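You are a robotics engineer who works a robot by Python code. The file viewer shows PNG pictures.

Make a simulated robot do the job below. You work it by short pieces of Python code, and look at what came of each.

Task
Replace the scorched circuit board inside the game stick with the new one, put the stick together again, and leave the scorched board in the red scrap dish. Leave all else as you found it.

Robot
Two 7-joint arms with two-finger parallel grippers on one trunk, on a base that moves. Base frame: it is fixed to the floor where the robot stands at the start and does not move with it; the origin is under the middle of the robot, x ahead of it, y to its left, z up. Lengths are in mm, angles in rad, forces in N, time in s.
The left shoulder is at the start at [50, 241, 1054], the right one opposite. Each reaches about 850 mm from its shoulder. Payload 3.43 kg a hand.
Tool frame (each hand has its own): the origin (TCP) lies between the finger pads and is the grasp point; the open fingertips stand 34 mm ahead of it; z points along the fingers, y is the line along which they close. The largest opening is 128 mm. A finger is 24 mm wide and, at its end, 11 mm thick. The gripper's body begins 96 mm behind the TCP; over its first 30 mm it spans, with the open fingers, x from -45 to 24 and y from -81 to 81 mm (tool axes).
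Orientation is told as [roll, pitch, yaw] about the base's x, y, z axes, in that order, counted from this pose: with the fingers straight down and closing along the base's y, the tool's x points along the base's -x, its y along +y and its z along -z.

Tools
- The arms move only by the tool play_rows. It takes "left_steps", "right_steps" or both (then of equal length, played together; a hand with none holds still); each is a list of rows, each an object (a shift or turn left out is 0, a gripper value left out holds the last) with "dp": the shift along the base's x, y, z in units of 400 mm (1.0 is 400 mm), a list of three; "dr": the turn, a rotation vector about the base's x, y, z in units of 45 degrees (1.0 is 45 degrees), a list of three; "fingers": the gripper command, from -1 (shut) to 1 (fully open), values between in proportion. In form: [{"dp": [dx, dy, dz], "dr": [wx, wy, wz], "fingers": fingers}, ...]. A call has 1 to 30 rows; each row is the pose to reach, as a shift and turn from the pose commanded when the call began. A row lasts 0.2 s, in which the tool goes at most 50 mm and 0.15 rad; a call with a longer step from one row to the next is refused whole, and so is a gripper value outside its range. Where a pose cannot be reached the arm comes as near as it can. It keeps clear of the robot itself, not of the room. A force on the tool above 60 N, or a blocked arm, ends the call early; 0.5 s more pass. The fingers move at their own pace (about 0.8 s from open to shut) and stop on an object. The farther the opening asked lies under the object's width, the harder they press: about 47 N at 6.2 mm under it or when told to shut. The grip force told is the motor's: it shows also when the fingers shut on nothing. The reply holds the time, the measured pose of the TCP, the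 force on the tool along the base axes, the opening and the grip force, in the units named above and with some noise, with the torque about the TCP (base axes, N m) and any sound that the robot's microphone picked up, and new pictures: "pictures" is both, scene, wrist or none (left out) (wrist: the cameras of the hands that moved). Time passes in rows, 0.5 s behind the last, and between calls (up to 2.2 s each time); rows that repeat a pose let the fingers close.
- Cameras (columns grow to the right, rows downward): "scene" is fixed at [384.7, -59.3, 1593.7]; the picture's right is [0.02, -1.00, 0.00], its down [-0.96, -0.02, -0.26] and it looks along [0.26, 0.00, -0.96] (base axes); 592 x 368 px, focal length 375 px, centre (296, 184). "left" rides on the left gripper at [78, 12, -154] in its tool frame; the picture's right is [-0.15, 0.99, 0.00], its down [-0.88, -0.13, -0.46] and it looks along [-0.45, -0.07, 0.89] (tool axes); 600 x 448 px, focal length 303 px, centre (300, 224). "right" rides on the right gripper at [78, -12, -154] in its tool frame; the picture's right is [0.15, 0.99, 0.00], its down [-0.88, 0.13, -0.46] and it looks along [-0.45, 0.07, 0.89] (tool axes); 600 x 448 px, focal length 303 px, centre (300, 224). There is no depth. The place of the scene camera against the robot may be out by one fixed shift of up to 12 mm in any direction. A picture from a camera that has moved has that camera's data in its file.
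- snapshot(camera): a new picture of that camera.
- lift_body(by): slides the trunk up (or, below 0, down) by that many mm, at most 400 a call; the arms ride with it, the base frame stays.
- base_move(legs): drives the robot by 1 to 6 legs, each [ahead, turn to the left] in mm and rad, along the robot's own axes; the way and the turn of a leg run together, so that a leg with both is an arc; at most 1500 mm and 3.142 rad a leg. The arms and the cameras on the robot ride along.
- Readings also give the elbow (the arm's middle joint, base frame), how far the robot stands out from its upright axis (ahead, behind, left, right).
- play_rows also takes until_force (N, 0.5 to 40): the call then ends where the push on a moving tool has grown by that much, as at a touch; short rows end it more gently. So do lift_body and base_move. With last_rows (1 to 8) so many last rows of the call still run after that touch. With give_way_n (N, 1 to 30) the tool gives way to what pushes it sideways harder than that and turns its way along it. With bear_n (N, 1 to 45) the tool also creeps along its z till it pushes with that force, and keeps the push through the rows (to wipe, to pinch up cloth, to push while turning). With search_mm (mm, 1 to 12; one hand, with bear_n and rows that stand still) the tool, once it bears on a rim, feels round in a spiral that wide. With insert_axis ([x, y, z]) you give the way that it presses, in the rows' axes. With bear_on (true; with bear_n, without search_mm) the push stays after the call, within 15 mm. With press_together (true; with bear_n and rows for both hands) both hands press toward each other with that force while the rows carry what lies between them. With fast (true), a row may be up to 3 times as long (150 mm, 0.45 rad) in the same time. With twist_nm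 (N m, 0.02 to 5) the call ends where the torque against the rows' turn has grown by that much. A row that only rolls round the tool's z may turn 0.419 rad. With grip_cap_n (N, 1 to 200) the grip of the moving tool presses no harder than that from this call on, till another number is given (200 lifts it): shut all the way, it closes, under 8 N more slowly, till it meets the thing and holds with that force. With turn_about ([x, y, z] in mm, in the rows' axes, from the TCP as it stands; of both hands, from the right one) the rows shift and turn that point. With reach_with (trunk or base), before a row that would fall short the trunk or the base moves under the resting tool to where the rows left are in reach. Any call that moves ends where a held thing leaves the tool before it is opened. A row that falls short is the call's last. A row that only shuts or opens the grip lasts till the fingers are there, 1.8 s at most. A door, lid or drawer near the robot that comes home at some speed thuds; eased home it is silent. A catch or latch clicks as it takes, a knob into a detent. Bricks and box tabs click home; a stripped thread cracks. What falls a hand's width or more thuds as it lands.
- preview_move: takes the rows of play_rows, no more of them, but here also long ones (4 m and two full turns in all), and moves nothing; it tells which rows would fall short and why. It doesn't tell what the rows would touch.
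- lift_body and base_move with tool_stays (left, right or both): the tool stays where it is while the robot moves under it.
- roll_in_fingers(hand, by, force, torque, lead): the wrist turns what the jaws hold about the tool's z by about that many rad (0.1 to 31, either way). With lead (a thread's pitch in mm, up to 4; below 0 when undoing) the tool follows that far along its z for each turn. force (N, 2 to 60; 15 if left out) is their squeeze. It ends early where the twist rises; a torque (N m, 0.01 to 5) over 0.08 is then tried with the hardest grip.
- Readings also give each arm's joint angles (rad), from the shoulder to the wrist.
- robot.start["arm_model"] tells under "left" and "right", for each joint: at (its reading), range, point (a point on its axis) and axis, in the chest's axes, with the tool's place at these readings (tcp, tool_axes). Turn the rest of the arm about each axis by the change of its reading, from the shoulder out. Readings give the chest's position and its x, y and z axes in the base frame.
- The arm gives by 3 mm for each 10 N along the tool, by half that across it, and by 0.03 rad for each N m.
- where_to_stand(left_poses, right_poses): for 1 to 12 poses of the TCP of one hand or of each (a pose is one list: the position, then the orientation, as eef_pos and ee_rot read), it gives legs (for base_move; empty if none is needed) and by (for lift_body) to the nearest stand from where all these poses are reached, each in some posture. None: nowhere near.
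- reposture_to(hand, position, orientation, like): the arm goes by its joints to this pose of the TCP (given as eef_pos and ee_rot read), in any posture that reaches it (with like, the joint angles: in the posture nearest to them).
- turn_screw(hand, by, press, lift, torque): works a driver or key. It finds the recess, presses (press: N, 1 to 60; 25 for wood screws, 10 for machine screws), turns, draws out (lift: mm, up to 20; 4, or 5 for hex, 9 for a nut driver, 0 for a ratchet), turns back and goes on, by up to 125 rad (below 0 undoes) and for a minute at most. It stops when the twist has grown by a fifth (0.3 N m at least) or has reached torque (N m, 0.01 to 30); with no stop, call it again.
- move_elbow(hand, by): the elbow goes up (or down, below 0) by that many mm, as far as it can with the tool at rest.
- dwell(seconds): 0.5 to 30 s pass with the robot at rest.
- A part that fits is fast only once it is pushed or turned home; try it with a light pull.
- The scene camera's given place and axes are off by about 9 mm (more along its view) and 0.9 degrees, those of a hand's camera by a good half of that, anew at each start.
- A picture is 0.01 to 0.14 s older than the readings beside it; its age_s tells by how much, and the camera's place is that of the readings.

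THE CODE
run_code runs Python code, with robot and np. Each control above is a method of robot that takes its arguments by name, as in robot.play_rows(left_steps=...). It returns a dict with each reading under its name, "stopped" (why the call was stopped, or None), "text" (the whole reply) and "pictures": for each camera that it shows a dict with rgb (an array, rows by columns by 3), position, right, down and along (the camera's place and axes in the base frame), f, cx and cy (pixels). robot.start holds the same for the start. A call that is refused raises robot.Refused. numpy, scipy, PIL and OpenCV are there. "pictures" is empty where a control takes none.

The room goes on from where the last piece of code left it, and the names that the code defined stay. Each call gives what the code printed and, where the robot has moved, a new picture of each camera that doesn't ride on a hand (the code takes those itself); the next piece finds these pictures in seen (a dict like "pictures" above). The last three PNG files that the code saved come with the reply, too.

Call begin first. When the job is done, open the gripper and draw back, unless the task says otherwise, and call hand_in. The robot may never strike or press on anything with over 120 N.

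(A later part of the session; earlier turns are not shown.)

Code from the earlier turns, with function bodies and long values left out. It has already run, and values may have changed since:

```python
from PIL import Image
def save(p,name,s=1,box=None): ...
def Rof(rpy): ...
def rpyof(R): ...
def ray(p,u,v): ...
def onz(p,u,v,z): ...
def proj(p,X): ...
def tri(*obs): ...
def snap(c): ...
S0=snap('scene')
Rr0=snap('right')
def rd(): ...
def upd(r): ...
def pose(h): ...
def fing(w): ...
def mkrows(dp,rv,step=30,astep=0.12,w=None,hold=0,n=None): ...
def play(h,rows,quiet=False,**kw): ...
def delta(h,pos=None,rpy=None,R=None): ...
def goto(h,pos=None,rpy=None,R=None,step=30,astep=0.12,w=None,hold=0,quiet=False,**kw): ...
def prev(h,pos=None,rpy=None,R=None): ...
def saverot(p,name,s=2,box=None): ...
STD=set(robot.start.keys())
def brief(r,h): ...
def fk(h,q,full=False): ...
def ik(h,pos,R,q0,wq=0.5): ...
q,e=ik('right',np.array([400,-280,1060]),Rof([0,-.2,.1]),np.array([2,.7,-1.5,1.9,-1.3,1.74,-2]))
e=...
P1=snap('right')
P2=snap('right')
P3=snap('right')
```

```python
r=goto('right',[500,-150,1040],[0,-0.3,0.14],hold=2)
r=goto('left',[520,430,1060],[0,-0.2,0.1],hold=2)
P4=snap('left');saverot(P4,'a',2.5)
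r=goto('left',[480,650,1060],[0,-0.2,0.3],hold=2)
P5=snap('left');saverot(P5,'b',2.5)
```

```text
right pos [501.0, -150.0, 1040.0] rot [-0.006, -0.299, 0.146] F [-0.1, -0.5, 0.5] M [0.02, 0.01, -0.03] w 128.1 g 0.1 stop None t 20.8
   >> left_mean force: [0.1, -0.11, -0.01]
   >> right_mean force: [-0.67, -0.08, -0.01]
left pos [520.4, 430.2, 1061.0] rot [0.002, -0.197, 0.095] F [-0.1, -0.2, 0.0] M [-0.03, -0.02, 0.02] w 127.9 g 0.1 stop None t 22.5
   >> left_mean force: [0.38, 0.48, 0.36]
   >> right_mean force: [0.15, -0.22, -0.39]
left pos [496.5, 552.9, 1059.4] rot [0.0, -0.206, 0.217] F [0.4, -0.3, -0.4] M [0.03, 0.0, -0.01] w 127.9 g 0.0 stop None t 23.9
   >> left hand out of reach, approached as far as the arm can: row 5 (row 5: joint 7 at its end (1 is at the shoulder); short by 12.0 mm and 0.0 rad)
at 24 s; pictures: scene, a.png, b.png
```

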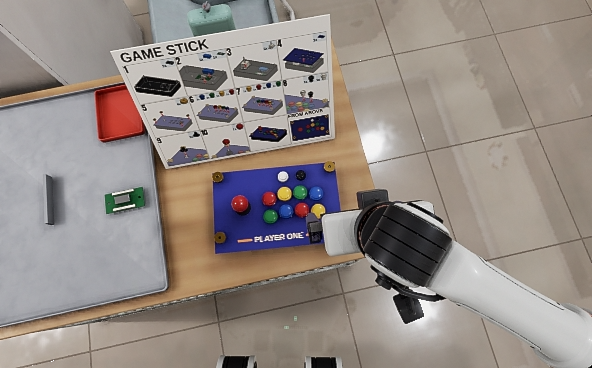

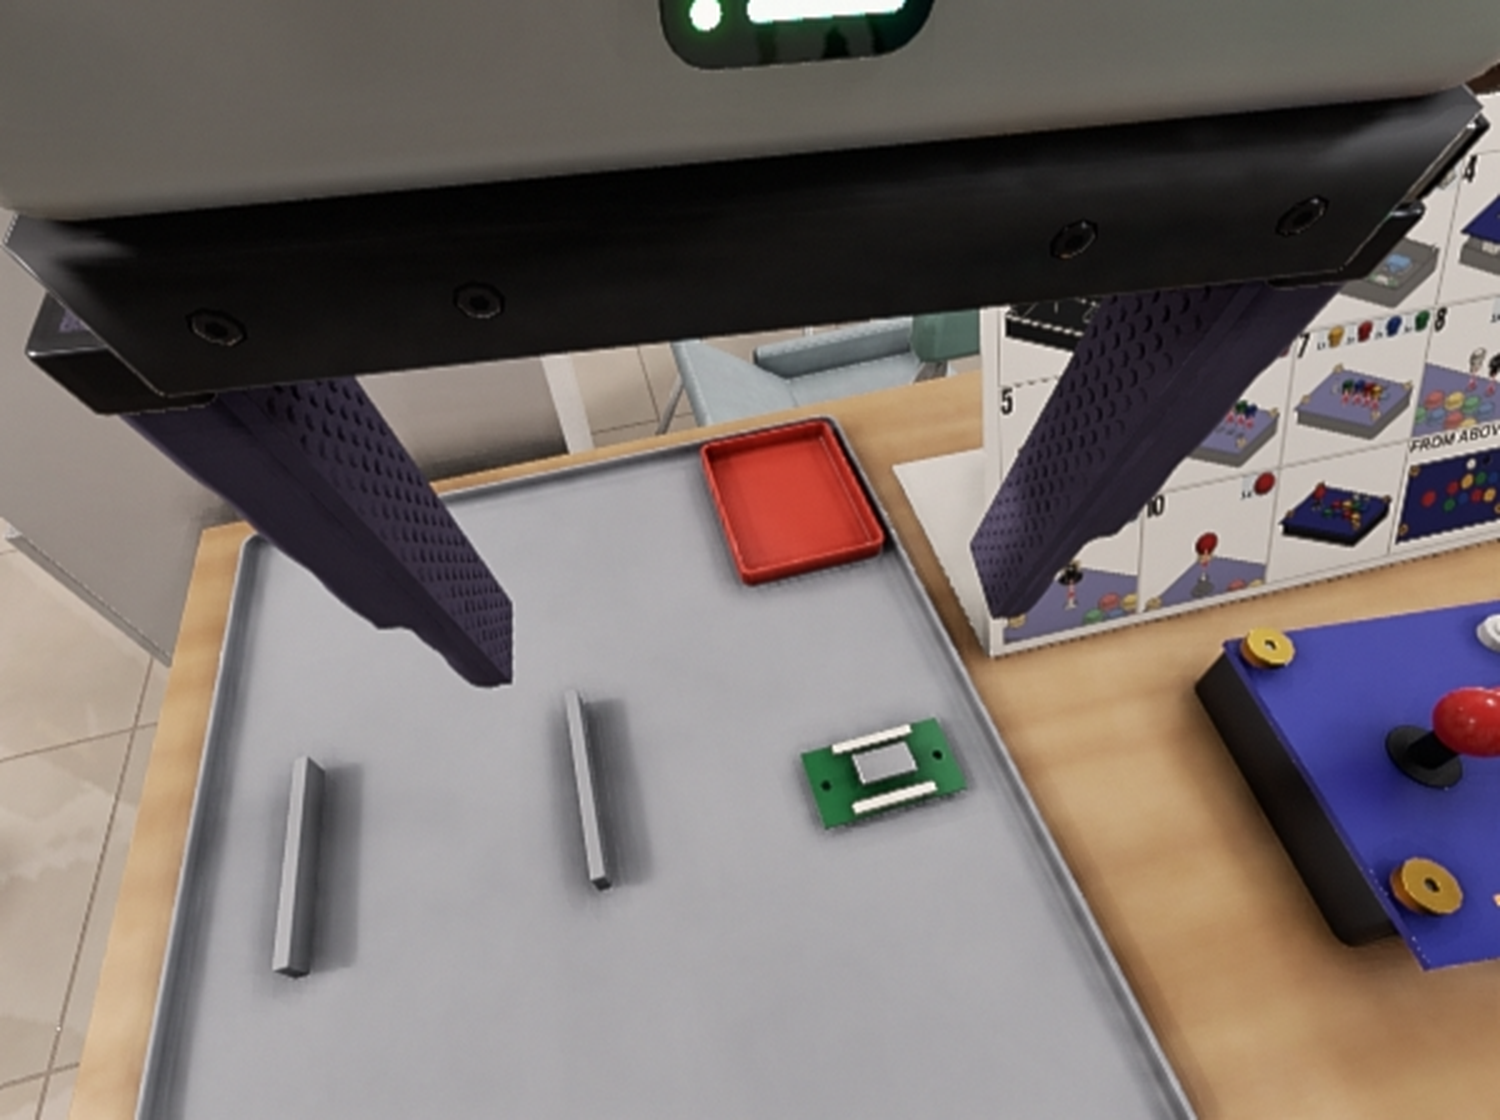

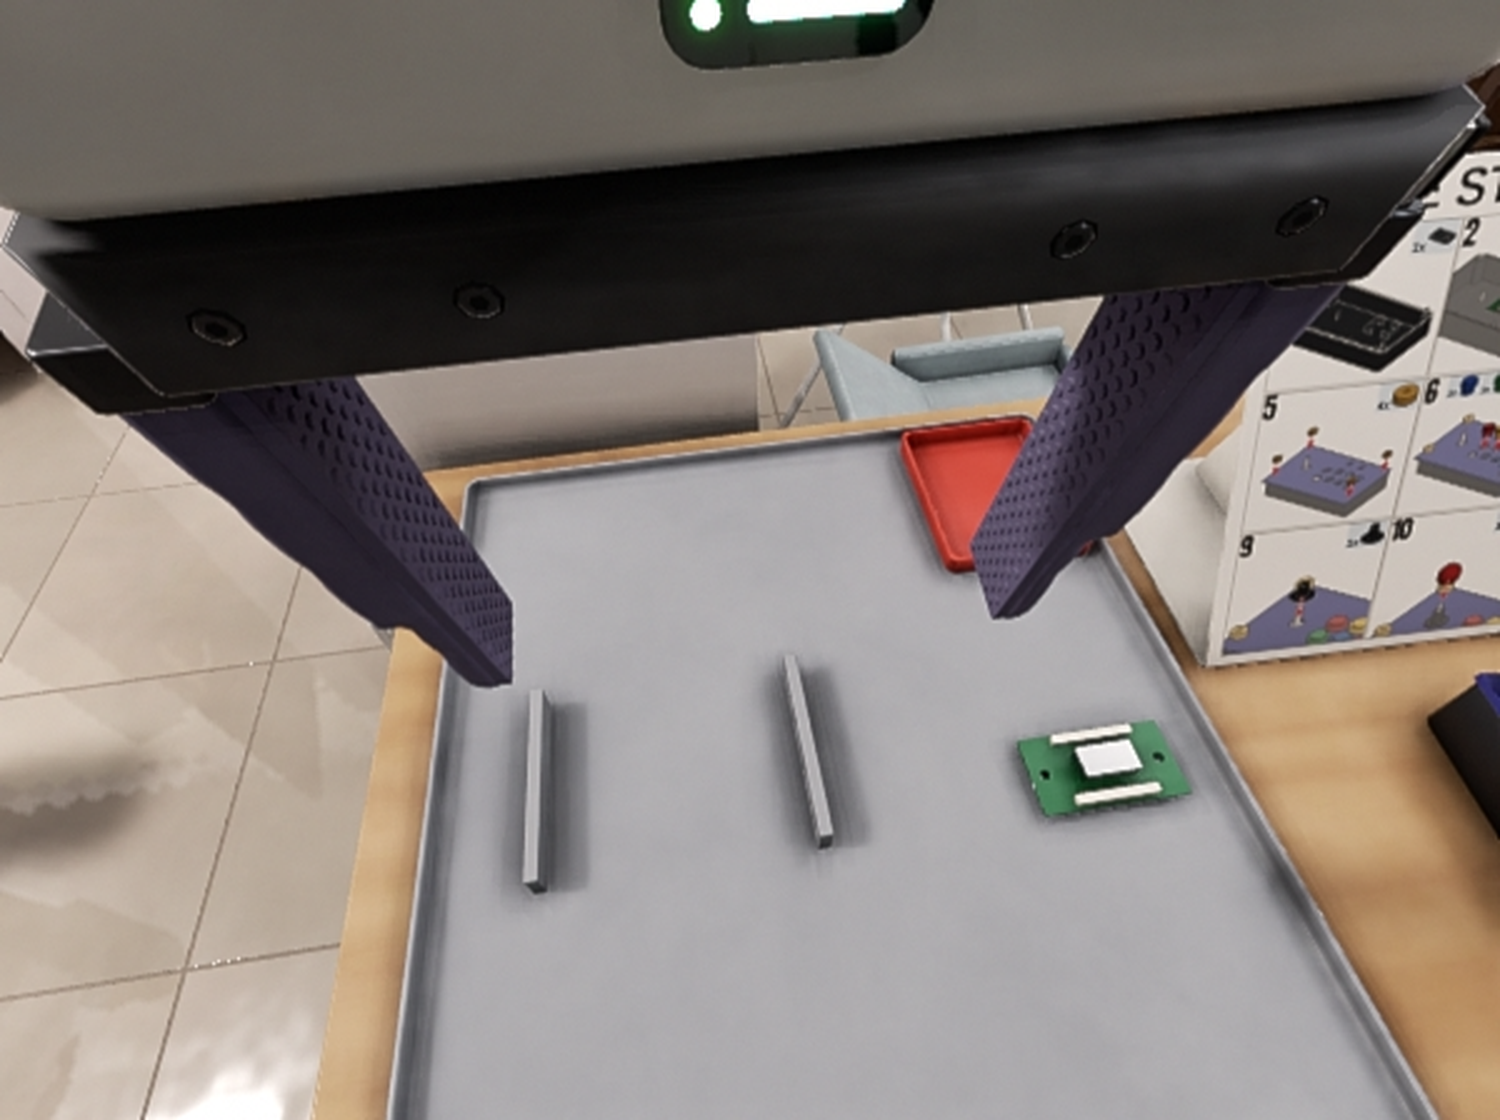

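```python
STD|={'left_mean force','right_mean force'}
r=goto('right',[380,-380,1040],[0,-0.1,0.0])
r=goto('left',[520,250,1020],[0,0,0.1])
def msnap(h,n=4):
    ps=[snap(h) for i in range(n)]
    p=dict(ps[-1]); p['rgb']=np.mean([q['rgb'].astype(float) for q in ps],0)
    p['position']=np.mean([q['position'] for q in ps],0)
    M=np.mean([np.array([q['right'],q['down'],q['along']]).T for q in ps],0)
    U,_,Vt=np.linalg.svd(M);M=U@Vt
    p['right'],p['down'],p['along']=M.T
    p['h']=h;p['sd']=np.std([q['position'] for q in ps],0)
    return p
r=goto('left',[580,0,980],[0,0,0.1],hold=2)
V=[msnap('left')];print(V[0]['sd'],V[0]['position'],pose('left')[0])
saverot(V[0],'a',2.5)
rr=[robot.snapshot(camera='left') for i in range(3)]
for x in rr: print(x['text'],x['pictures']['left']['position'],x['pictures']['left']['age_s'])
print(np.std(rr[0]['pictures']['left']['rgb'].astype(float)-rr[1]['pictures']['left']['rgb']))
print(rd()['left_joint angles'])
```

```text
right pos [379.2, -381.2, 1039.5] rot [0.003, -0.099, -0.005] F [-0.2, 0.8, 0.5] M [0.01, -0.01, 0.0] w 128.1 g 0.0 stop None t 26.2
left pos [521.7, 249.8, 1019.9] rot [0.0, -0.004, 0.105] F [0.3, 1.3, -0.5] M [-0.05, -0.02, -0.01] w 127.9 g 0.1 stop None t 28.8
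left pos [578.1, 0.4, 978.4] rot [-0.001, 0.006, 0.102] F [0.0, 1.1, 0.1] M [0.01, -0.01, 0.0] w 127.9 g 0.0 stop None t 31.1
[0. 0. 0.] [ 499.4    3.6 1133. ] [578.1   0.4 978.4]
taken [ 499.4    3.6 1133. ] 0.121
taken [ 499.4    3.6 1133. ] 0.121
taken [ 499.4    3.6 1133. ] 0.121
6.909070565480303
[1.88, -0.202, -1.625, 0.426, -1.335, 1.803, -2.395]
at 31 s; pictures: scene, a.png
```

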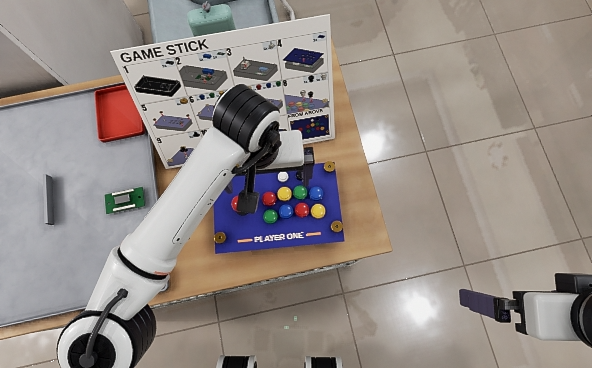

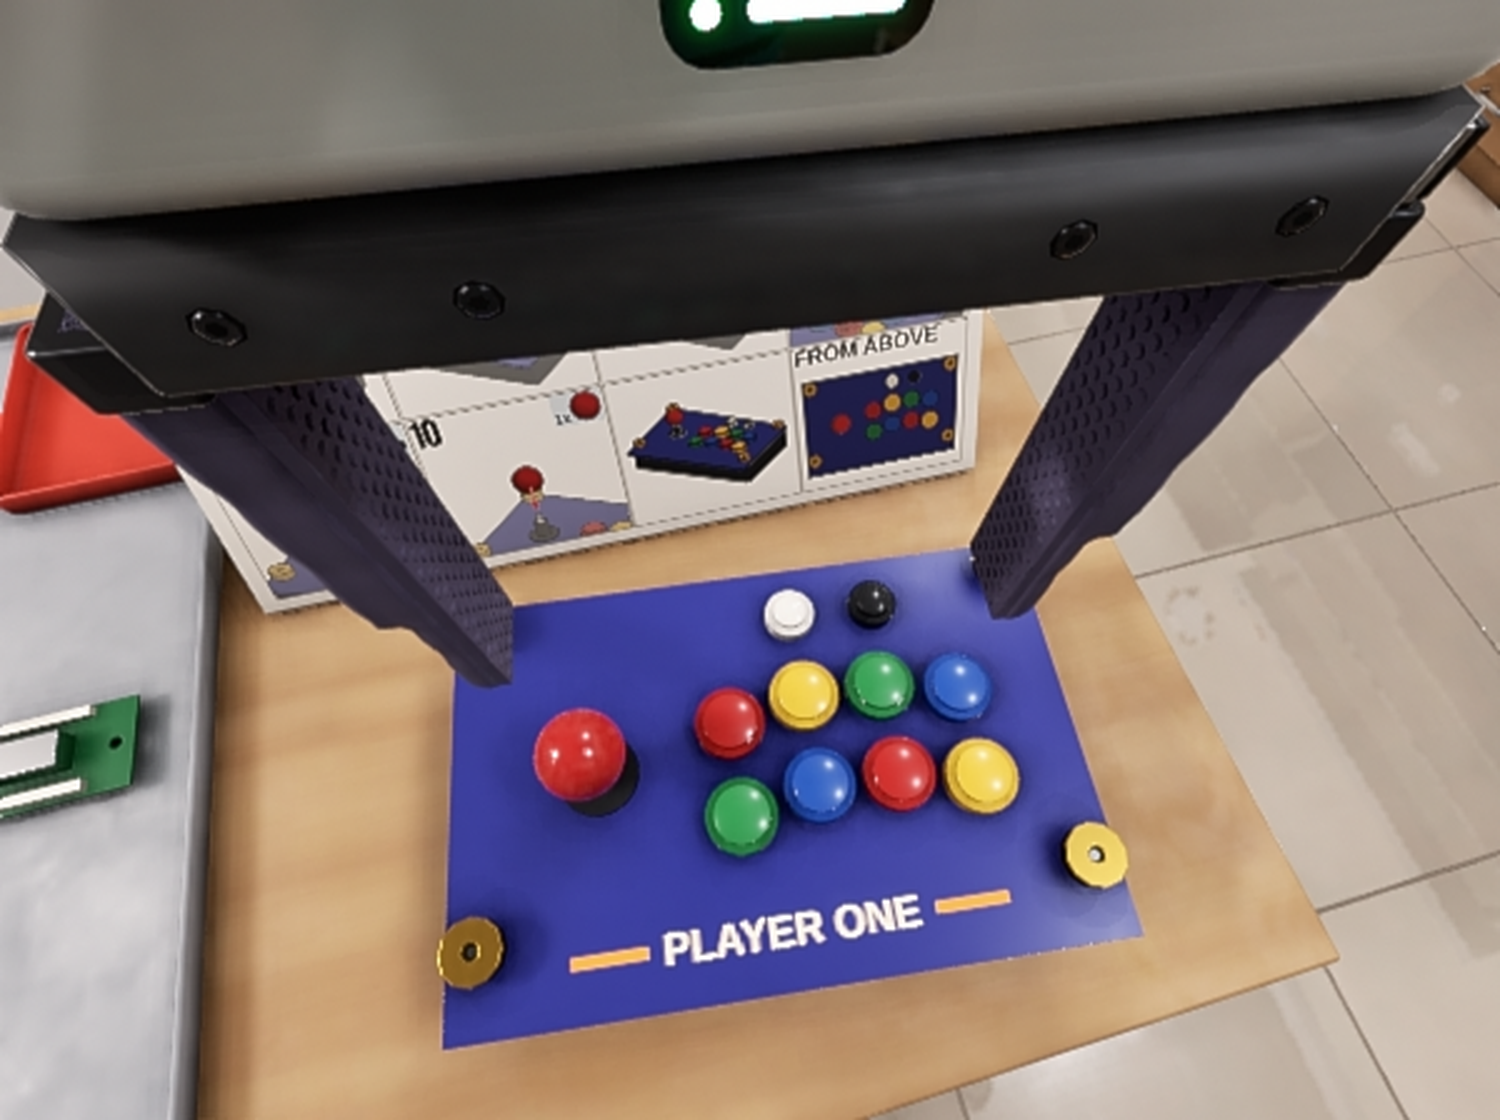

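```python
for i in range(6):
    r=upd(robot.dwell(seconds=0.5)); p=snap('left')
    P_,R_=pose('left')
    print(r['left_eef_pos'],r['left_ee_rot'],p['position'],np.round(p['along']*1000,1),R_.T@(p['position']-P_),r['chest position'],r['robot x, y, heading'])
print(onz(S0,237,356,150),onz(S0,322,356,150),onz(S0,322,356,300))
print(tri((Rr0,520/1.5,90/1.5),(S0,322,357)))
```

```text
[578.3, 0.1, 978.9] [0.0, 0.003, 0.101] [ 499.1    3.6 1132.4] [ 451.7  -20.2 -892. ] [  78.9    11.47 -153.26] [0.7, -0.7, 1054.2] [-2.3, -3.9, 0.001]
[578.3, 0.2, 978.9] [0.0, 0.003, 0.101] [ 499.1    3.7 1132.5] [ 451.7  -20.1 -892. ] [  78.9    11.47 -153.36] [0.7, -0.7, 1054.2] [-2.3, -3.9, 0.001]
[578.4, 0.2, 978.9] [0.0, 0.003, 0.101] [ 499.1    3.7 1132.5] [ 451.6  -20.1 -892.1] [  79.     11.48 -153.36] [0.7, -0.7, 1054.2] [-2.3, -3.9, 0.001]
[578.3, 0.2, 978.9] [0.0, 0.003, 0.101] [ 499.1    3.7 1132.5] [ 451.5  -20.1 -892.1] [  78.9    11.47 -153.36] [0.7, -0.7, 1054.2] [-2.3, -3.9, 0.001]
[578.3, 0.2, 978.9] [0.0, 0.003, 0.101] [ 499.1    3.7 1132.5] [ 451.5  -20.1 -892.1] [  78.9    11.47 -153.36] [0.7, -0.7, 1054.2] [-2.3, -3.9, 0.001]
[578.3, 0.2, 978.9] [0.0, 0.003, 0.101] [ 499.1    3.7 1132.5] [ 451.6  -20.1 -892.1] [  78.9    11.47 -153.36] [0.7, -0.7, 1054.2] [-2.3, -3.9, 0.001]
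[142.01 145.77 150.  ] [ 147.41 -155.79  150.  ] [ 172.06 -145.76  300.  ]
(array([ 206.09, -133.34,  507.62]), array([2.76, 2.76]))
at 34 s; pictures: scene
```

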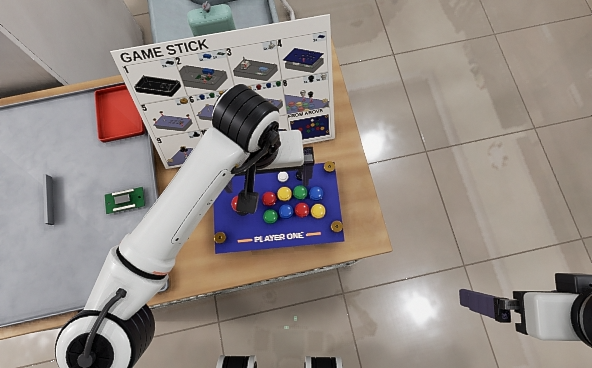

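```python
r=goto('left',[430,200,1000],[0,0,0.1])
r=upd(robot.base_move(legs=[[95,0]]));print(r['text'])
```

```text
left pos [432.0, 198.5, 1000.9] rot [-0.002, 0.001, 0.101] F [0.2, 0.0, 0.8] M [0.03, -0.03, -0.05] w 127.9 g 0.0 stop None t 36.4
time_s: 37.8
left_eef_pos: [524.7, 199.5, 1000.0]
left_ee_rot: [-0.005, 0.004, 0.091]
left_ft_force: [0.8, 0.8, 0.0]
left_moment: [0.02, 0.0, -0.01]
left_gripper_width: 127.9
left_grip_force: 0.0
left_joint angles: [2.014, 0.754, -1.567, 1.738, -1.19, 1.812, -2.018]
left_elbow: [359.2, 440.0, 1156.1]
right_eef_pos: [472.3, -379.4, 1039.6]
right_ee_rot: [0.002, -0.099, -0.004]
right_ft_force: [-0.4, 0.2, -0.2]
right_moment: [0.03, -0.02, 0.0]
right_gripper_width: 128.1
right_grip_force: 0.1
right_joint angles: [2.162, 1.255, -1.531, 1.838, -1.267, 2.012, -2.48]
right_elbow: [238.8, -529.3, 1120.0]
trunk travel left (down, up): [-225.0, 176.0]
robot x, y, heading: [93.3, -3.8, -0.005]
stands out: [478.0, 280.0, 500.0, 591.0]
chest position: [94.9, -0.6, 1054.9]
chest axes: [[1.0, 0.0, -0.0004], [0.0, 1.0, 0.0], [0.0004, 0.0, 1.0]]
at 38 s; pictures: scene
```

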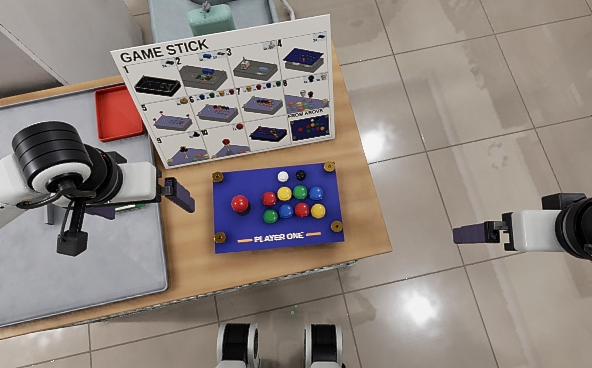

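```python
def view(h,pos,rpy,**kw):
    r=goto(h,pos,rpy,hold=1,**kw); upd(robot.dwell(seconds=0.5))
    p=msnap(h,3); p['tp'],p['tR']=pose(h); p['q']=rd()[h+'_joint angles']; return p
VL=[]
for pos,rpy in [([590,30,990],[0,0,0.6]),([560,-10,950],[0,0,0.1]),([520,0,970],[0,-0.3,0.1]),([520,-30,960],[0,0,-0.7]),([530,-30,980],[0,0,-1.5]),([520,30,940],[0.2,0,-1.5]),([500,0,980],[0,0,-2.2]),([490,-10,980],[0,0,-2.9])]:
    VL.append(view('left',pos,rpy)); print(VL[-1]['q'])
def sheet(ps,name,cols=3,s=1,rot=True):
    ims=[Image.fromarray(np.asarray(p['rgb']).astype(np.uint8)).rotate(180 if rot else 0) for p in ps]
    W,H=ims[0].size;rows=(len(ims)+cols-1)//cols
    S=Image.new('RGB',(W*cols,H*rows))
    for i,im in enumerate(ims): S.paste(im,((i%cols)*W,(i//cols)*H))
    S.resize((int(S.width*s),int(S.height*s)),Image.LANCZOS).save(name+'.png')
sheet(VL,'a')
```

```text
left pos [590.7, 29.8, 990.4] rot [0.005, -0.001, 0.599] F [0.2, 0.6, 0.5] M [0.02, -0.02, 0.02] w 127.9 g 0.1 stop None t 39.9
[1.979, 0.176, -1.635, 1.211, -1.197, 1.723, -1.494]
left pos [559.1, -10.8, 949.2] rot [0.001, -0.001, 0.1] F [-0.4, -0.1, 0.3] M [-0.03, 0.01, 0.0] w 127.9 g 0.1 stop None t 41.7
[1.899, 0.134, -1.599, 1.339, -1.258, 1.66, -1.822]
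left pos [520.9, 0.1, 971.4] rot [-0.001, -0.298, 0.097] F [0.4, 0.1, 0.3] M [0.01, -0.05, 0.01] w 127.9 g 0.1 stop None t 43.6
[2.051, 0.232, -1.618, 1.761, -1.398, 1.56, -1.527]
left pos [518.9, -29.5, 958.3] rot [-0.002, -0.003, -0.701] F [0.0, -0.2, 0.5] M [-0.02, -0.01, -0.02] w 127.9 g 0.0 stop None t 46.1
[1.892, 0.119, -1.522, 1.452, -1.265, 1.688, -2.48]
left pos [524.3, -30.0, 973.6] rot [0.001, 0.001, -1.238] F [0.3, 1.1, 0.2] M [0.01, 0.0, 0.0] w 127.9 g 0.1 stop None t 48.3
   >> left hand out of reach, approached as far as the arm can: row 6 (row 6: joint 6, 7 at its end (1 is at the shoulder); short by 5.0 mm and 0.14 rad)
[1.656, 0.031, -1.15, 1.384, -1.562, 2.005, -3.009]
left pos [525.7, -27.8, 974.0] rot [0.009, 0.001, -1.251] F [0.1, 0.8, -0.2] M [0.02, 0.0, -0.03] w 127.9 g 0.1 stop None t 49.4
   >> left hand out of reach, approached as far as the arm can: row 1 (row 1: joint 6, 7 at its end (1 is at the shoulder); short by 22.0 mm and 0.105 rad)
[1.658, 0.044, -1.168, 1.405, -1.557, 1.986, -3.011]
left pos [525.5, -27.2, 973.2] rot [0.009, 0.001, -1.249] F [-0.8, -0.2, 0.1] M [-0.02, 0.0, -0.01] w 127.9 g 0.0 stop None t 50.4
   >> left hand out of reach, approached as far as the arm can: row 1 (row 1: joint 6, 7 at its end (1 is at the shoulder); short by 4.0 mm and 0.122 rad)
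[1.621, 0.04, -1.14, 1.421, -1.593, 2.009, -3.004]
left pos [525.3, -27.2, 973.6] rot [0.009, 0.001, -1.249] F [-1.0, 0.6, -0.7] M [0.0, -0.02, 0.0] w 127.9 g 0.1 stop None t 51.2
   >> left hand out of reach, approached as far as the arm can: row 1 (row 1: joint 6, 7 at its end (1 is at the shoulder); short by 3.0 mm and 0.122 rad)
[1.621, 0.04, -1.14, 1.421, -1.593, 2.009, -3.004]
at 52 s; pictures: scene, a.png
```

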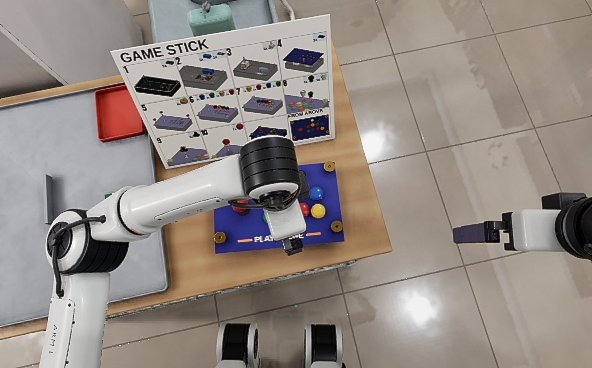

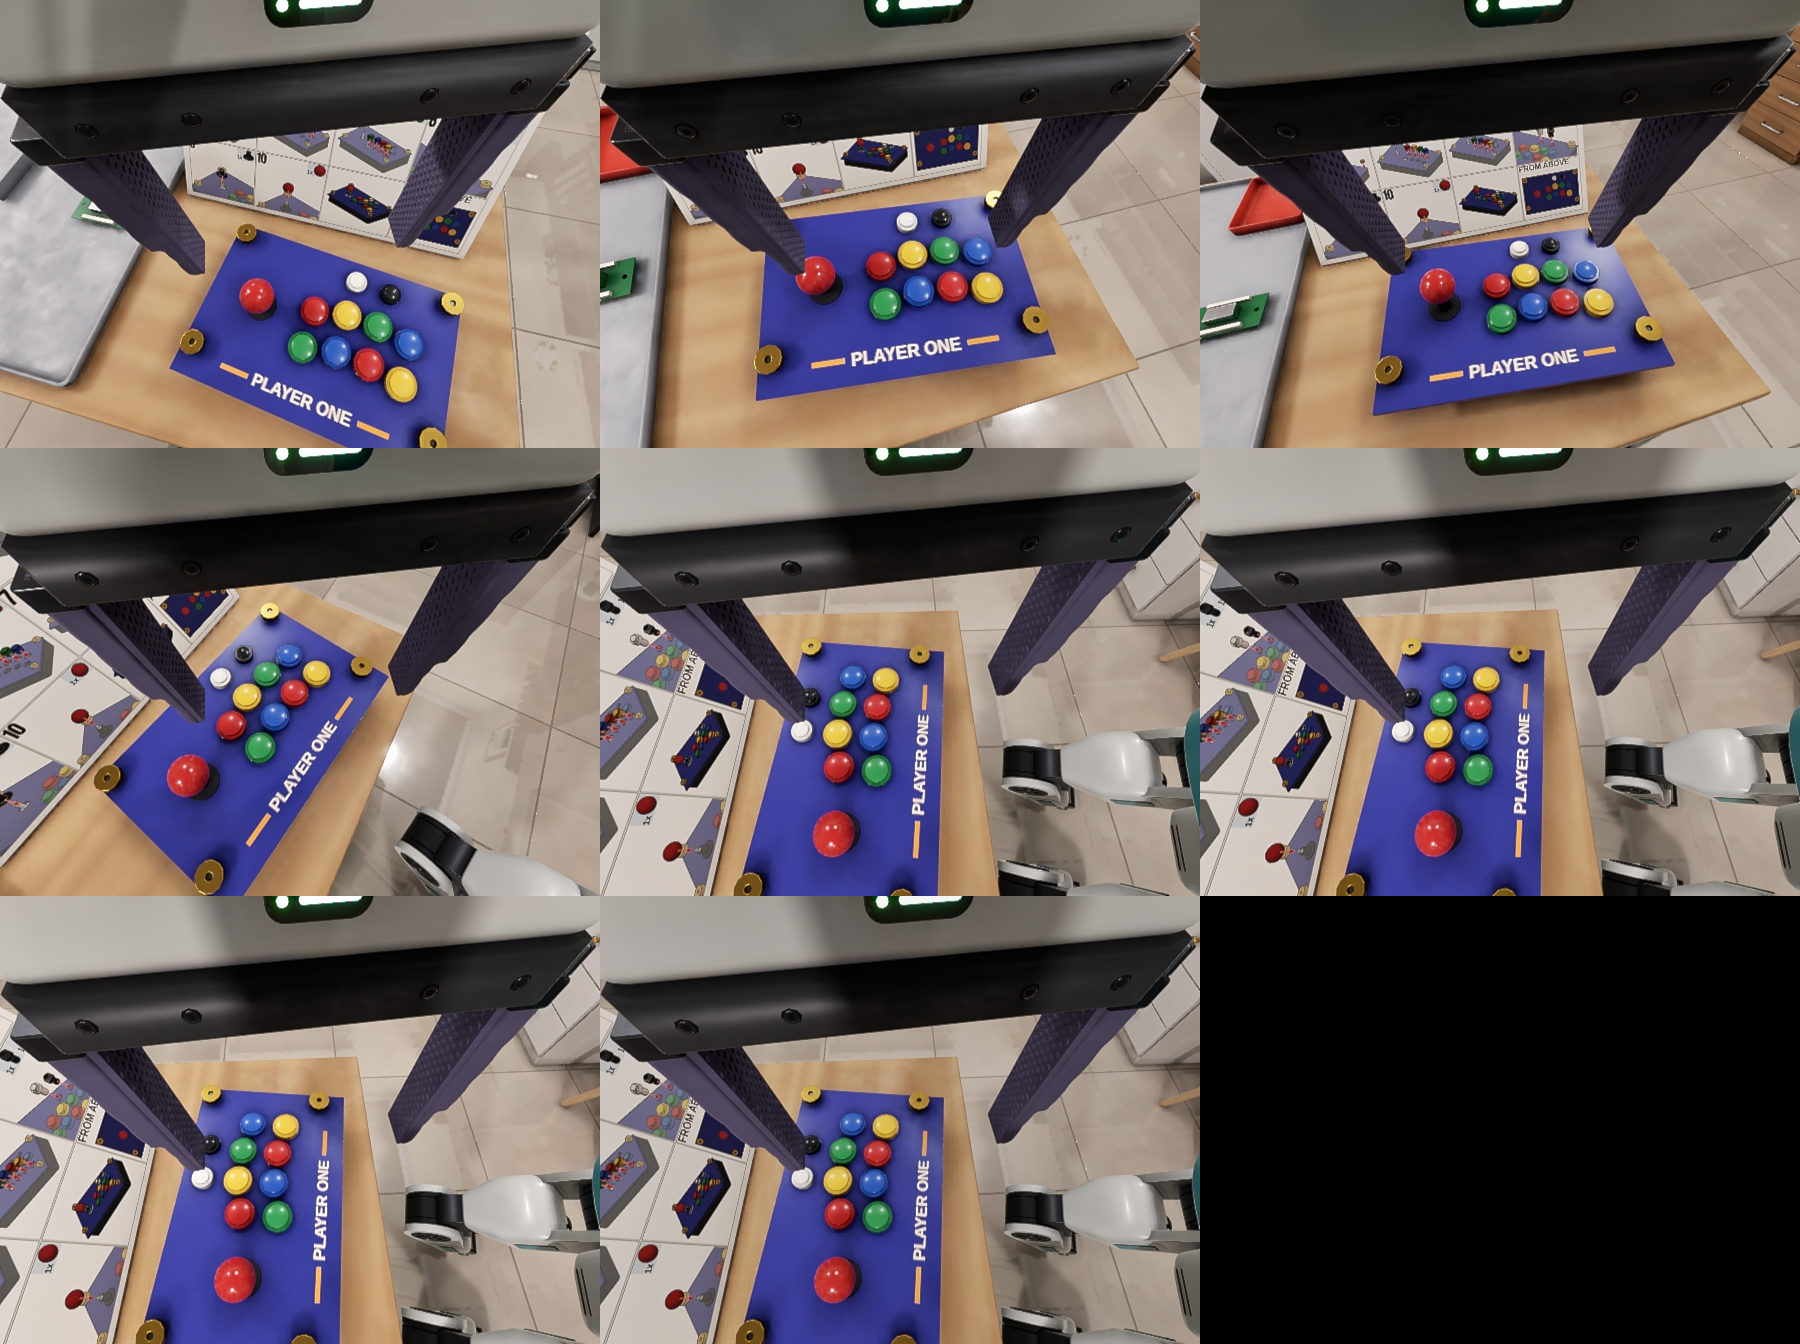

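```python
VL=VL[:5]
for pos,rpy in [([560,10,960],[0,0,0.3]),([560,10,980],[0,0,1.3]),([560,20,950],[0,0,1.9]),([540,10,990],[0,0,2.6]),([520,0,980],[0,0,3.1])]:
    VL.append(view('left',pos,rpy)); print(VL[-1]['q'])
r=goto('left',[520,250,1000],[0,0,1.5]); r=goto('left',[500,380,1000],[0,0,0.6])
VR=[]
for pos,rpy in [([580,-40,990],[0,0,0.1]),([520,-20,960],[0,-0.3,0.1]),([570,-40,950],[0,0,0.7]),([570,-40,980],[0,0,1.2]),([550,-40,960],[0,0,-0.5]),([550,-50,980],[0,0,-1.3]),([530,-50,950],[0,0,-2.0]),([520,-30,980],[0,0,-2.8])]:
    VR.append(view('right',pos,rpy)); print(VR[-1]['q'])
sheet(VL[5:],'a');sheet(VR,'b')
```

```text
left pos [560.4, 9.5, 960.0] rot [-0.004, -0.005, 0.3] F [-0.2, -0.2, -0.6] M [0.01, 0.03, 0.04] w 127.9 g 0.0 stop None t 54.6
[1.862, 0.195, -1.529, 1.391, -1.309, 1.71, -1.625]
left pos [559.5, 10.0, 979.2] rot [0.0, 0.001, 1.305] F [0.3, -0.1, -0.5] M [-0.01, 0.01, 0.03] w 127.9 g 0.1 stop None t 57.3
[1.937, 0.185, -1.576, 1.353, -1.23, 1.705, -0.649]
left pos [560.1, 19.6, 951.1] rot [0.0, 0.008, 1.905] F [-0.4, -0.3, -1.1] M [-0.03, 0.02, 0.03] w 127.9 g 0.0 stop None t 59.1
[1.936, 0.232, -1.665, 1.433, -1.218, 1.606, -0.047]
left pos [538.6, 11.6, 990.1] rot [0.001, -0.004, 2.597] F [-0.3, -0.9, -0.6] M [0.01, -0.03, 0.02] w 127.9 g 0.0 stop None t 61.4
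[2.07, 0.199, -1.709, 1.424, -1.08, 1.614, 0.654]
left pos [521.3, -1.2, 979.4] rot [0.001, 0.0, 3.105] F [0.2, -0.4, 1.2] M [-0.04, -0.03, 0.0] w 127.9 g 0.0 stop None t 63.2
[2.115, 0.183, -1.765, 1.492, -1.03, 1.538, 1.208]
left pos [519.2, 250.7, 999.9] rot [-0.002, 0.003, 1.501] F [0.2, -0.5, 0.4] M [-0.02, 0.01, 0.02] w 127.9 g 0.0 stop None t 67.0
left pos [500.6, 380.8, 1000.4] rot [0.005, -0.001, 0.598] F [-0.9, 0.8, 0.2] M [0.0, -0.01, -0.01] w 127.9 g 0.0 stop None t 69.2
right pos [580.5, -40.6, 989.9] rot [-0.004, 0.0, 0.099] F [0.1, 0.2, 0.6] M [-0.01, 0.0, 0.01] w 128.1 g 0.1 stop None t 72.3
[1.944, 0.237, -1.587, 1.311, -1.239, 1.733, -2.143]
right pos [520.5, -18.8, 959.4] rot [0.004, -0.305, 0.096] F [0.2, 0.5, -0.8] M [0.02, 0.03, -0.05] w 128.1 g 0.0 stop None t 73.9
[2.016, 0.34, -1.627, 1.868, -1.44, 1.492, -1.712]
right pos [569.8, -39.9, 949.0] rot [0.001, 0.004, 0.706] F [0.3, 0.0, -0.6] M [0.02, -0.03, 0.03] w 128.1 g 0.0 stop None t 76.1
[1.874, 0.274, -1.588, 1.422, -1.29, 1.681, -2.686]
right pos [569.6, -40.2, 971.2] rot [-0.002, 0.0, 1.063] F [-0.1, -0.5, -0.6] M [-0.01, 0.05, 0.02] w 128.1 g 0.1 stop None t 77.9
   >> right hand out of reach, approached as far as the arm can: row 5 (row 5: joint 6, 7 at its end (1 is at the shoulder); short by 8.0 mm and 0.14 rad)
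[1.639, 0.215, -1.18, 1.393, -1.574, 1.983, -3.011]
right pos [548.9, -40.6, 961.8] rot [-0.001, -0.003, -0.502] F [-0.3, -0.7, 0.1] M [0.01, 0.03, 0.0] w 128.1 g 0.1 stop None t 81.7
[1.838, 0.297, -1.494, 1.504, -1.325, 1.74, -1.405]
right pos [550.7, -50.8, 980.2] rot [0.002, 0.0, -1.305] F [-0.1, 0.6, -0.1] M [-0.03, -0.02, 0.01] w 128.1 g 0.2 stop None t 84.2
[1.918, 0.319, -1.545, 1.494, -1.251, 1.726, -0.635]
right pos [529.9, -49.8, 949.4] rot [-0.001, 0.004, -2.001] F [-1.0, 0.4, -0.4] M [0.04, -0.03, -0.02] w 128.1 g 0.2 stop None t 86.3
[1.922, 0.36, -1.614, 1.628, -1.239, 1.627, 0.129]
right pos [519.8, -29.5, 980.2] rot [0.002, 0.003, -2.803] F [0.3, 0.6, -0.1] M [0.02, -0.01, -0.03] w 128.1 g 0.2 stop None t 88.6
[2.042, 0.288, -1.667, 1.573, -1.122, 1.613, 0.93]
at 89 s; pictures: scene, a.png, b.png
```

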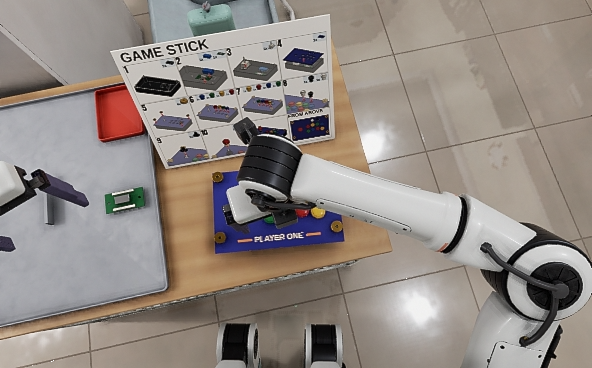

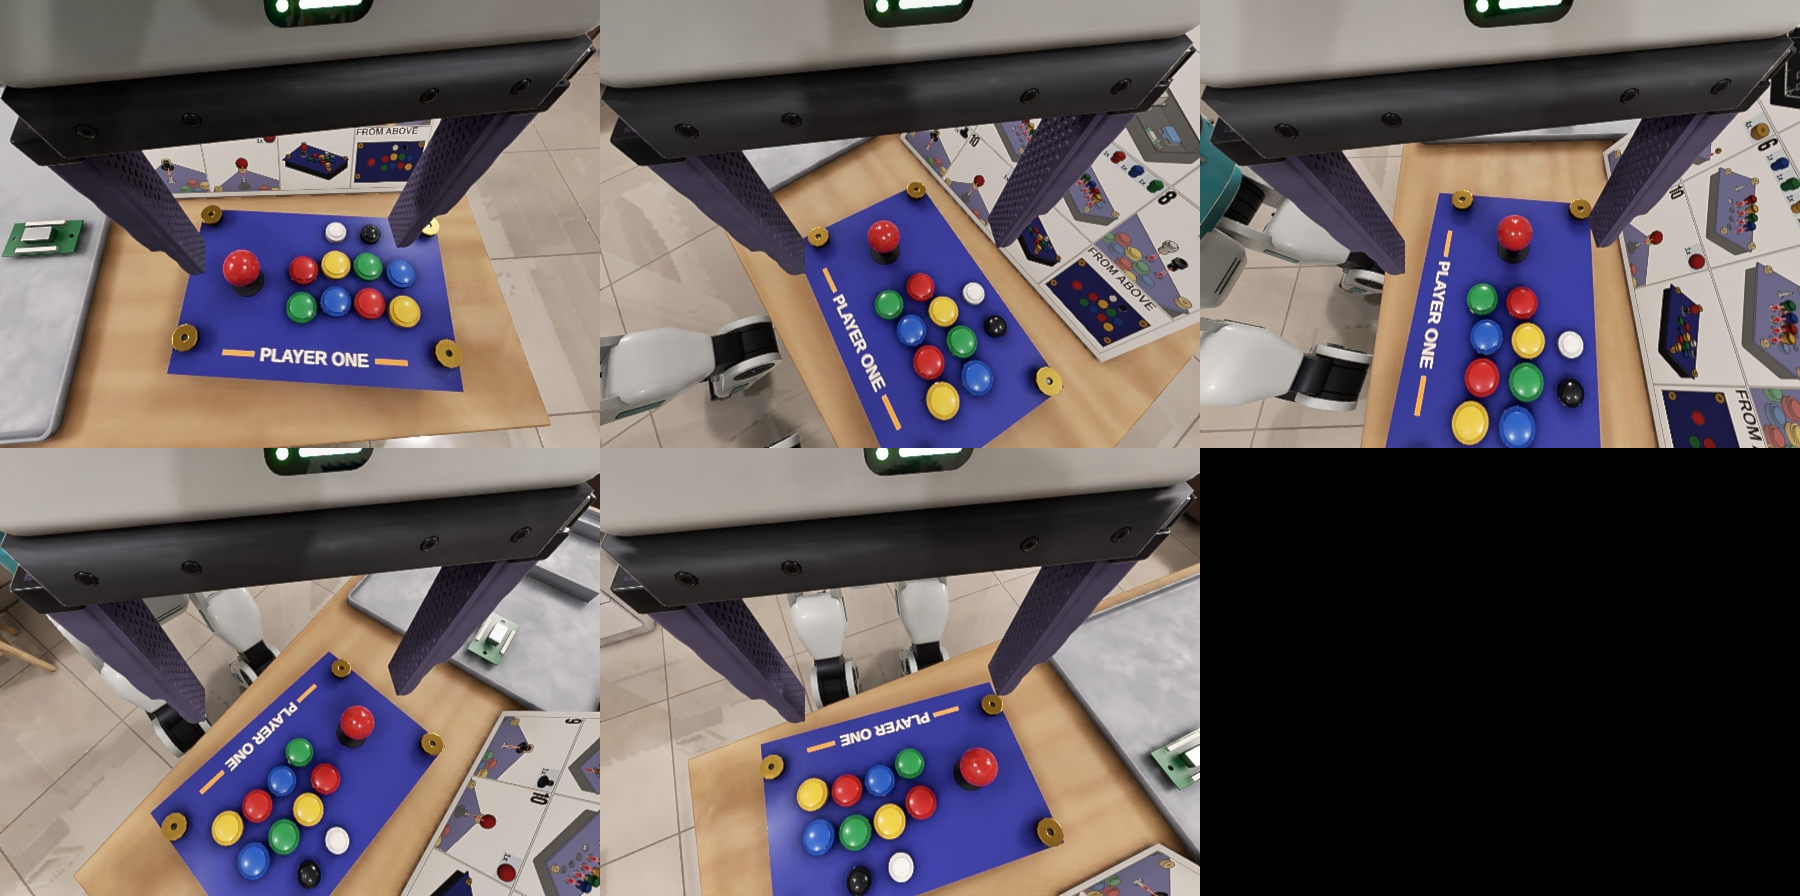

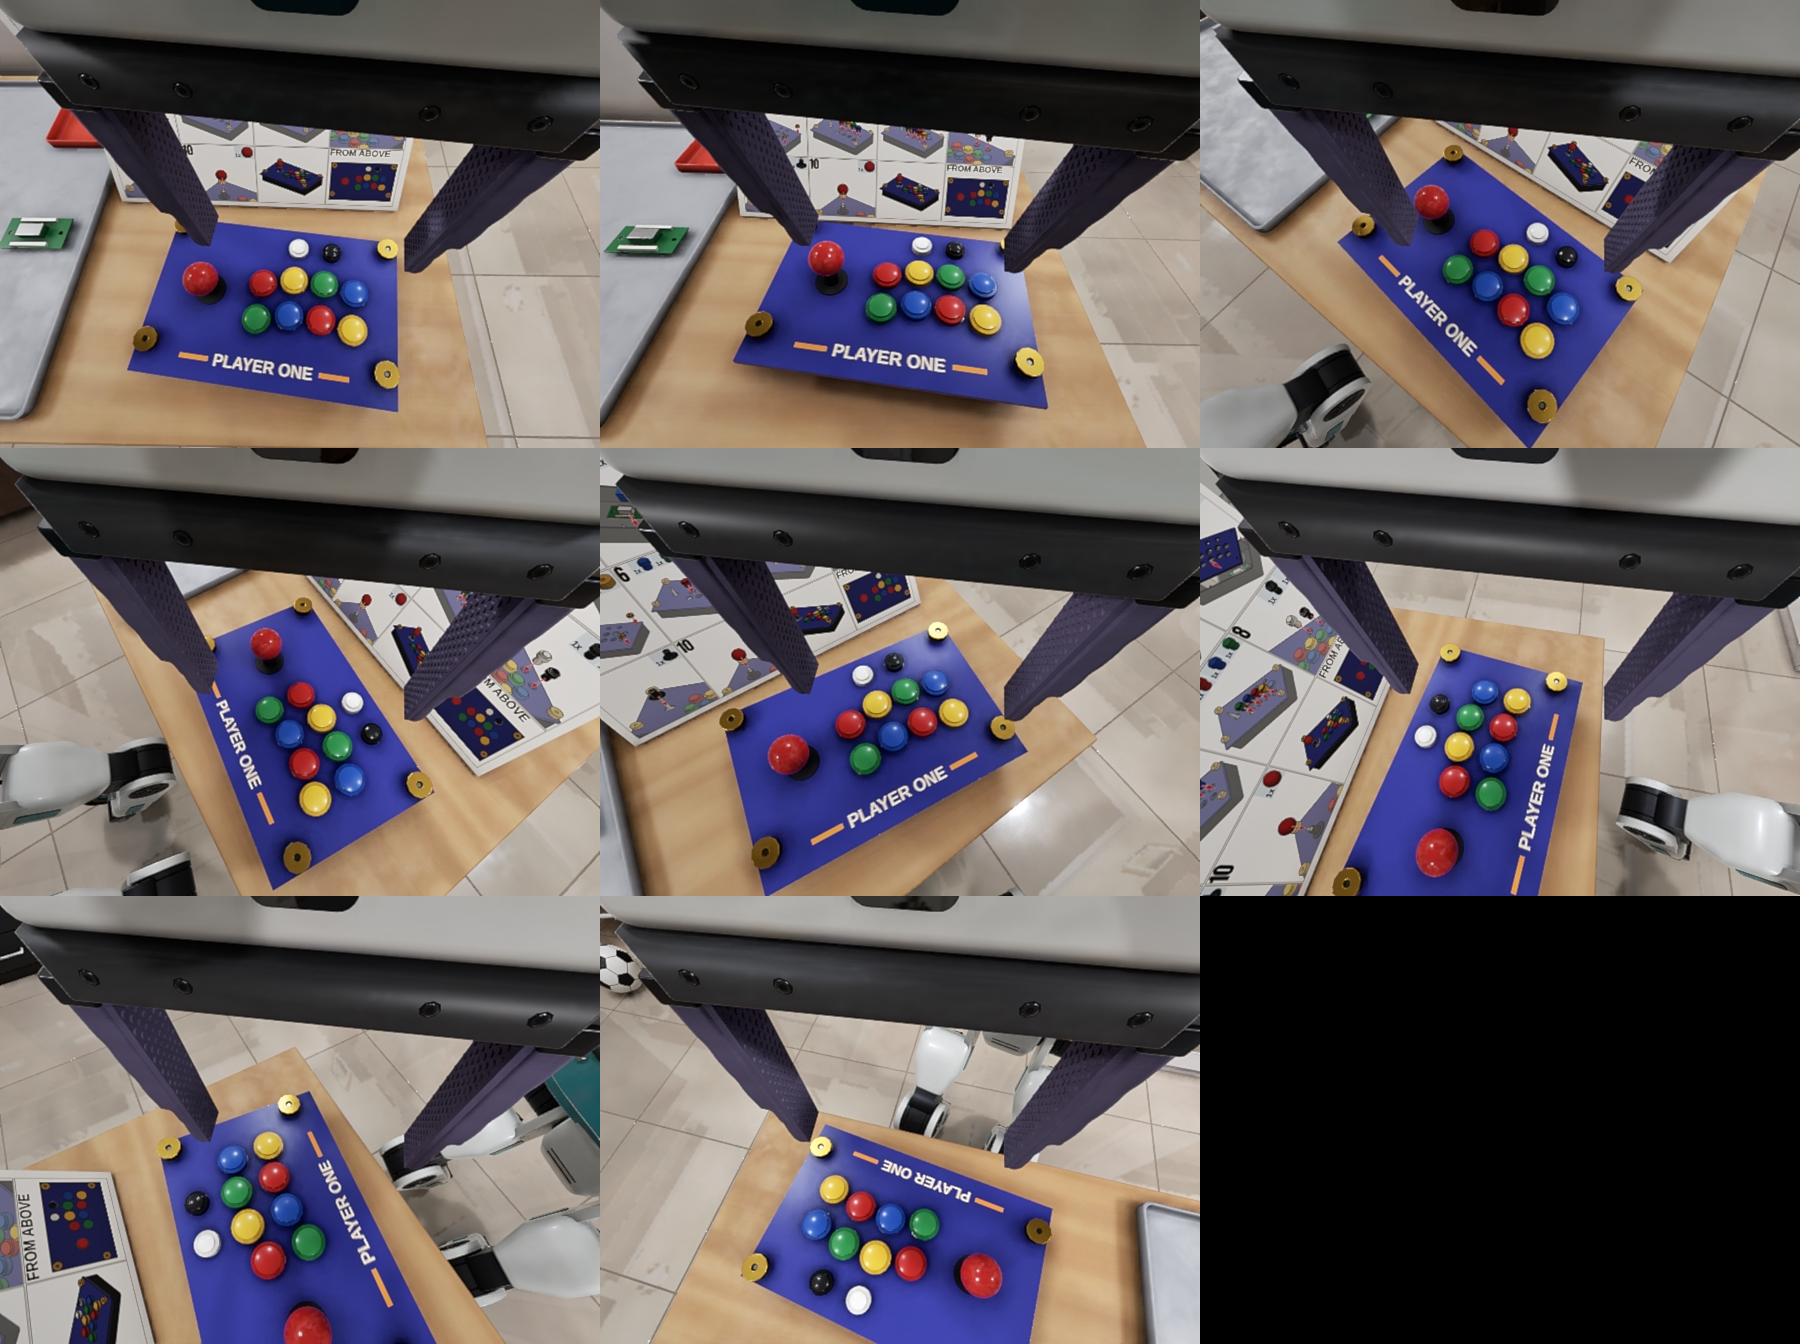

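```python
r=goto('right',[520,-250,1000],[0,0,-1.5]); r=goto('right',[480,-380,1020],[0,0,-0.6])
from scipy import ndimage as ndi
def un(x,y): return 600-x,448-y
A_=dict(ball=((241,268),(378,320)),b1=((238,353),(345,264)),b2=((391,363),(221,299)),wh=((336,231),(301,419)),y1=((336,265),(289,374)),y2=((404,311),(211,346)),g1=((301,308),(309,315)),g2=((368,265),(255,384)),r1=((303,269),(320,354)),r2=((369,303),(247,342)))
X0={k:tri((VL[5],*un(*a)),(VL[9],*un(*b))) for k,(a,b) in A_.items()}
for k in X0: print(k,X0[k])
def cmask(rgb,k):
    R,G,B=[rgb[...,i].astype(float) for i in range(3)]
    if k in('ball','r1','r2'): return (R>1.5*G)&(R>1.3*B)&(R>55)
    if k[0]=='y': return (R>1.25*B)&(G>1.1*B)&(R>70)
    if k[0]=='g': return (G>1.2*R)&(G>0.95*B)&(G>35)
    if k=='wh': return (G>0.75*B)&(G>110)
    if k[0]=='b': return (R>B)&(R>120)
def blob(p,k,X,rad):
    uv=proj(p,X); d=np.linalg.norm(X-p['position']); rp=rad*p['f']/((X-p['position'])@p['along'])
    m=cmask(p['rgb'],k); m=ndi.binary_fill_holes(ndi.binary_closing(m,iterations=1))
    if k=='wh': m=ndi.binary_opening(m,iterations=2)
    lab,n=ndi.label(m); best=None
    for i,s in enumerate(ndi.find_objects(lab)):
        ys,xs=np.nonzero(lab[s]==i+1); ys=ys+s[0].start; xs=xs+s[1].start
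        if len(xs)<60 or len(xs)>3000: continue
        dd=np.hypot(xs.mean()-uv[0],ys.mean()-uv[1])
        if dd<14 and (best is None or dd<best[0]): best=(dd,xs,ys)
    if best is None: return None
    _,xs,ys=best
    if xs.min()<1 or ys.min()<1 or xs.max()>598 or ys.max()>446: return None
    D=np.outer((xs+.5-300)/p['f'],p['right'])+np.outer((ys+.5-224)/p['f'],p['down'])+p['along']
    nD=np.linalg.norm(D,axis=1)
    if k=='ball':
        w=1/nD**3; c=((D/nD[:,None])*w[:,None]).sum(0); area=w.sum()/p['f']**2*d*d
        return proj(p,p['position']+c),area
    t=(X[2]-p['position'][2])/D[:,2]; Q=p['position']+D*t[:,None]; w=np.abs(t**2/D[:,2])/p['f']**2
    return proj(p,(Q*w[:,None]).sum(0)/w.sum()),w.sum()
obs=[]
for vi,p in enumerate(VL+VR):
    s=''
    for k in X0:
        b=blob(p,k,X0[k][0],18)
        if b: obs.append((vi,k,b[0],b[1])); s+=' %s:%d'%(k,b[1])
    print(vi,s)
```

```text
right pos [522.1, -250.5, 1000.1] rot [-0.004, 0.003, -1.494] F [0.8, 0.4, -0.7] M [-0.01, 0.0, 0.01] w 128.1 g 0.1 stop None t 91.8
right pos [477.0, -380.2, 1021.4] rot [0.003, -0.006, -0.606] F [0.0, 1.0, 0.4] M [-0.03, 0.01, 0.0] w 128.1 g 0.1 stop None t 93.8
ball (array([563.  ,  63.51, 848.96]), array([0.11, 0.11]))
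b1 (array([494.53,  55.41, 814.33]), array([0.05, 0.05]))
b2 (array([507.21, -82.67, 812.1 ]), array([0.18, 0.18]))
wh (array([626.94, -19.9 , 822.75]), array([0.46, 0.46]))
y1 (array([590.58, -24.1 , 818.04]), array([0.24, 0.24]))
y2 (array([553.25, -92.46, 821.56]), array([0.51, 0.51]))
g1 (array([541.89,   4.83, 819.55]), array([0.14, 0.14]))
g2 (array([592.97, -55.35, 824.54]), array([0.26, 0.26]))
r1 (array([579.5 ,   8.07, 822.91]), array([0.25, 0.25]))
r2 (array([555.93, -58.88, 821.28]), array([0.06, 0.06]))
0  ball:863 b1:160 b2:158 wh:401 y1:728 y2:706 g1:673 g2:685 r1:682 r2:707
1  ball:796 b1:155 b2:157 wh:398 y1:730 y2:718 g1:682 g2:674 r1:672 r2:700
2  ball:835 b1:153 b2:159 wh:418 y1:742 y2:722 g1:719 g2:687 r1:682 r2:702
3  ball:848 b1:154 b2:167 wh:421 y1:725 y2:730 g1:691 g2:677 r1:681 r2:752
4  ball:848 b1:144 b2:157 wh:377 y1:735 y2:716 g1:671 g2:671 r1:694 r2:749
5  ball:844 b1:157 b2:156 wh:394 y1:730 y2:710 g1:676 g2:678 r1:682 r2:706
6  ball:852 b1:155 b2:153 wh:387 y1:730 y2:697 g1:678 g2:671 r1:690 r2:695
7  ball:841 b1:149 b2:147 wh:374 y1:716 y2:681 g1:672 g2:650 r1:677 r2:677
8  ball:869 b1:170 b2:166 wh:385 y1:717 y2:698 g1:683 g2:661 r1:686 r2:699
9  ball:866 b1:170 b2:169 wh:381 y1:718 y2:706 g1:680 g2:663 r1:680 r2:716
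10  ball:854 b1:151 b2:155 wh:413 y1:758 y2:717 g1:699 g2:697 r1:696 r2:726
11  ball:834 b1:145 b2:158 wh:425 y1:754 y2:715 g1:710 g2:691 r1:701 r2:713
12  ball:832 b1:159 b2:147 wh:405 y1:742 y2:710 g1:694 g2:678 r1:684 r2:706
13  ball:840 b1:106 b2:157 wh:415 y1:752 y2:711 g1:697 g2:689 r1:708 r2:712
14  ball:849 b1:154 b2:164 wh:417 y1:748 y2:725 g1:702 g2:688 r1:691 r2:719
15  ball:866 b1:156 b2:169 wh:405 y1:746 y2:729 g1:689 g2:692 r1:694 r2:723
16  b1:156 b2:165 wh:402 y1:730 y2:696 g1:681 g2:674 r1:682 r2:709
17  ball:875 b1:171 b2:175 wh:400 y1:744 y2:718 g1:694 g2:683 r1:695 r2:715
at 94 s; pictures: scene
```

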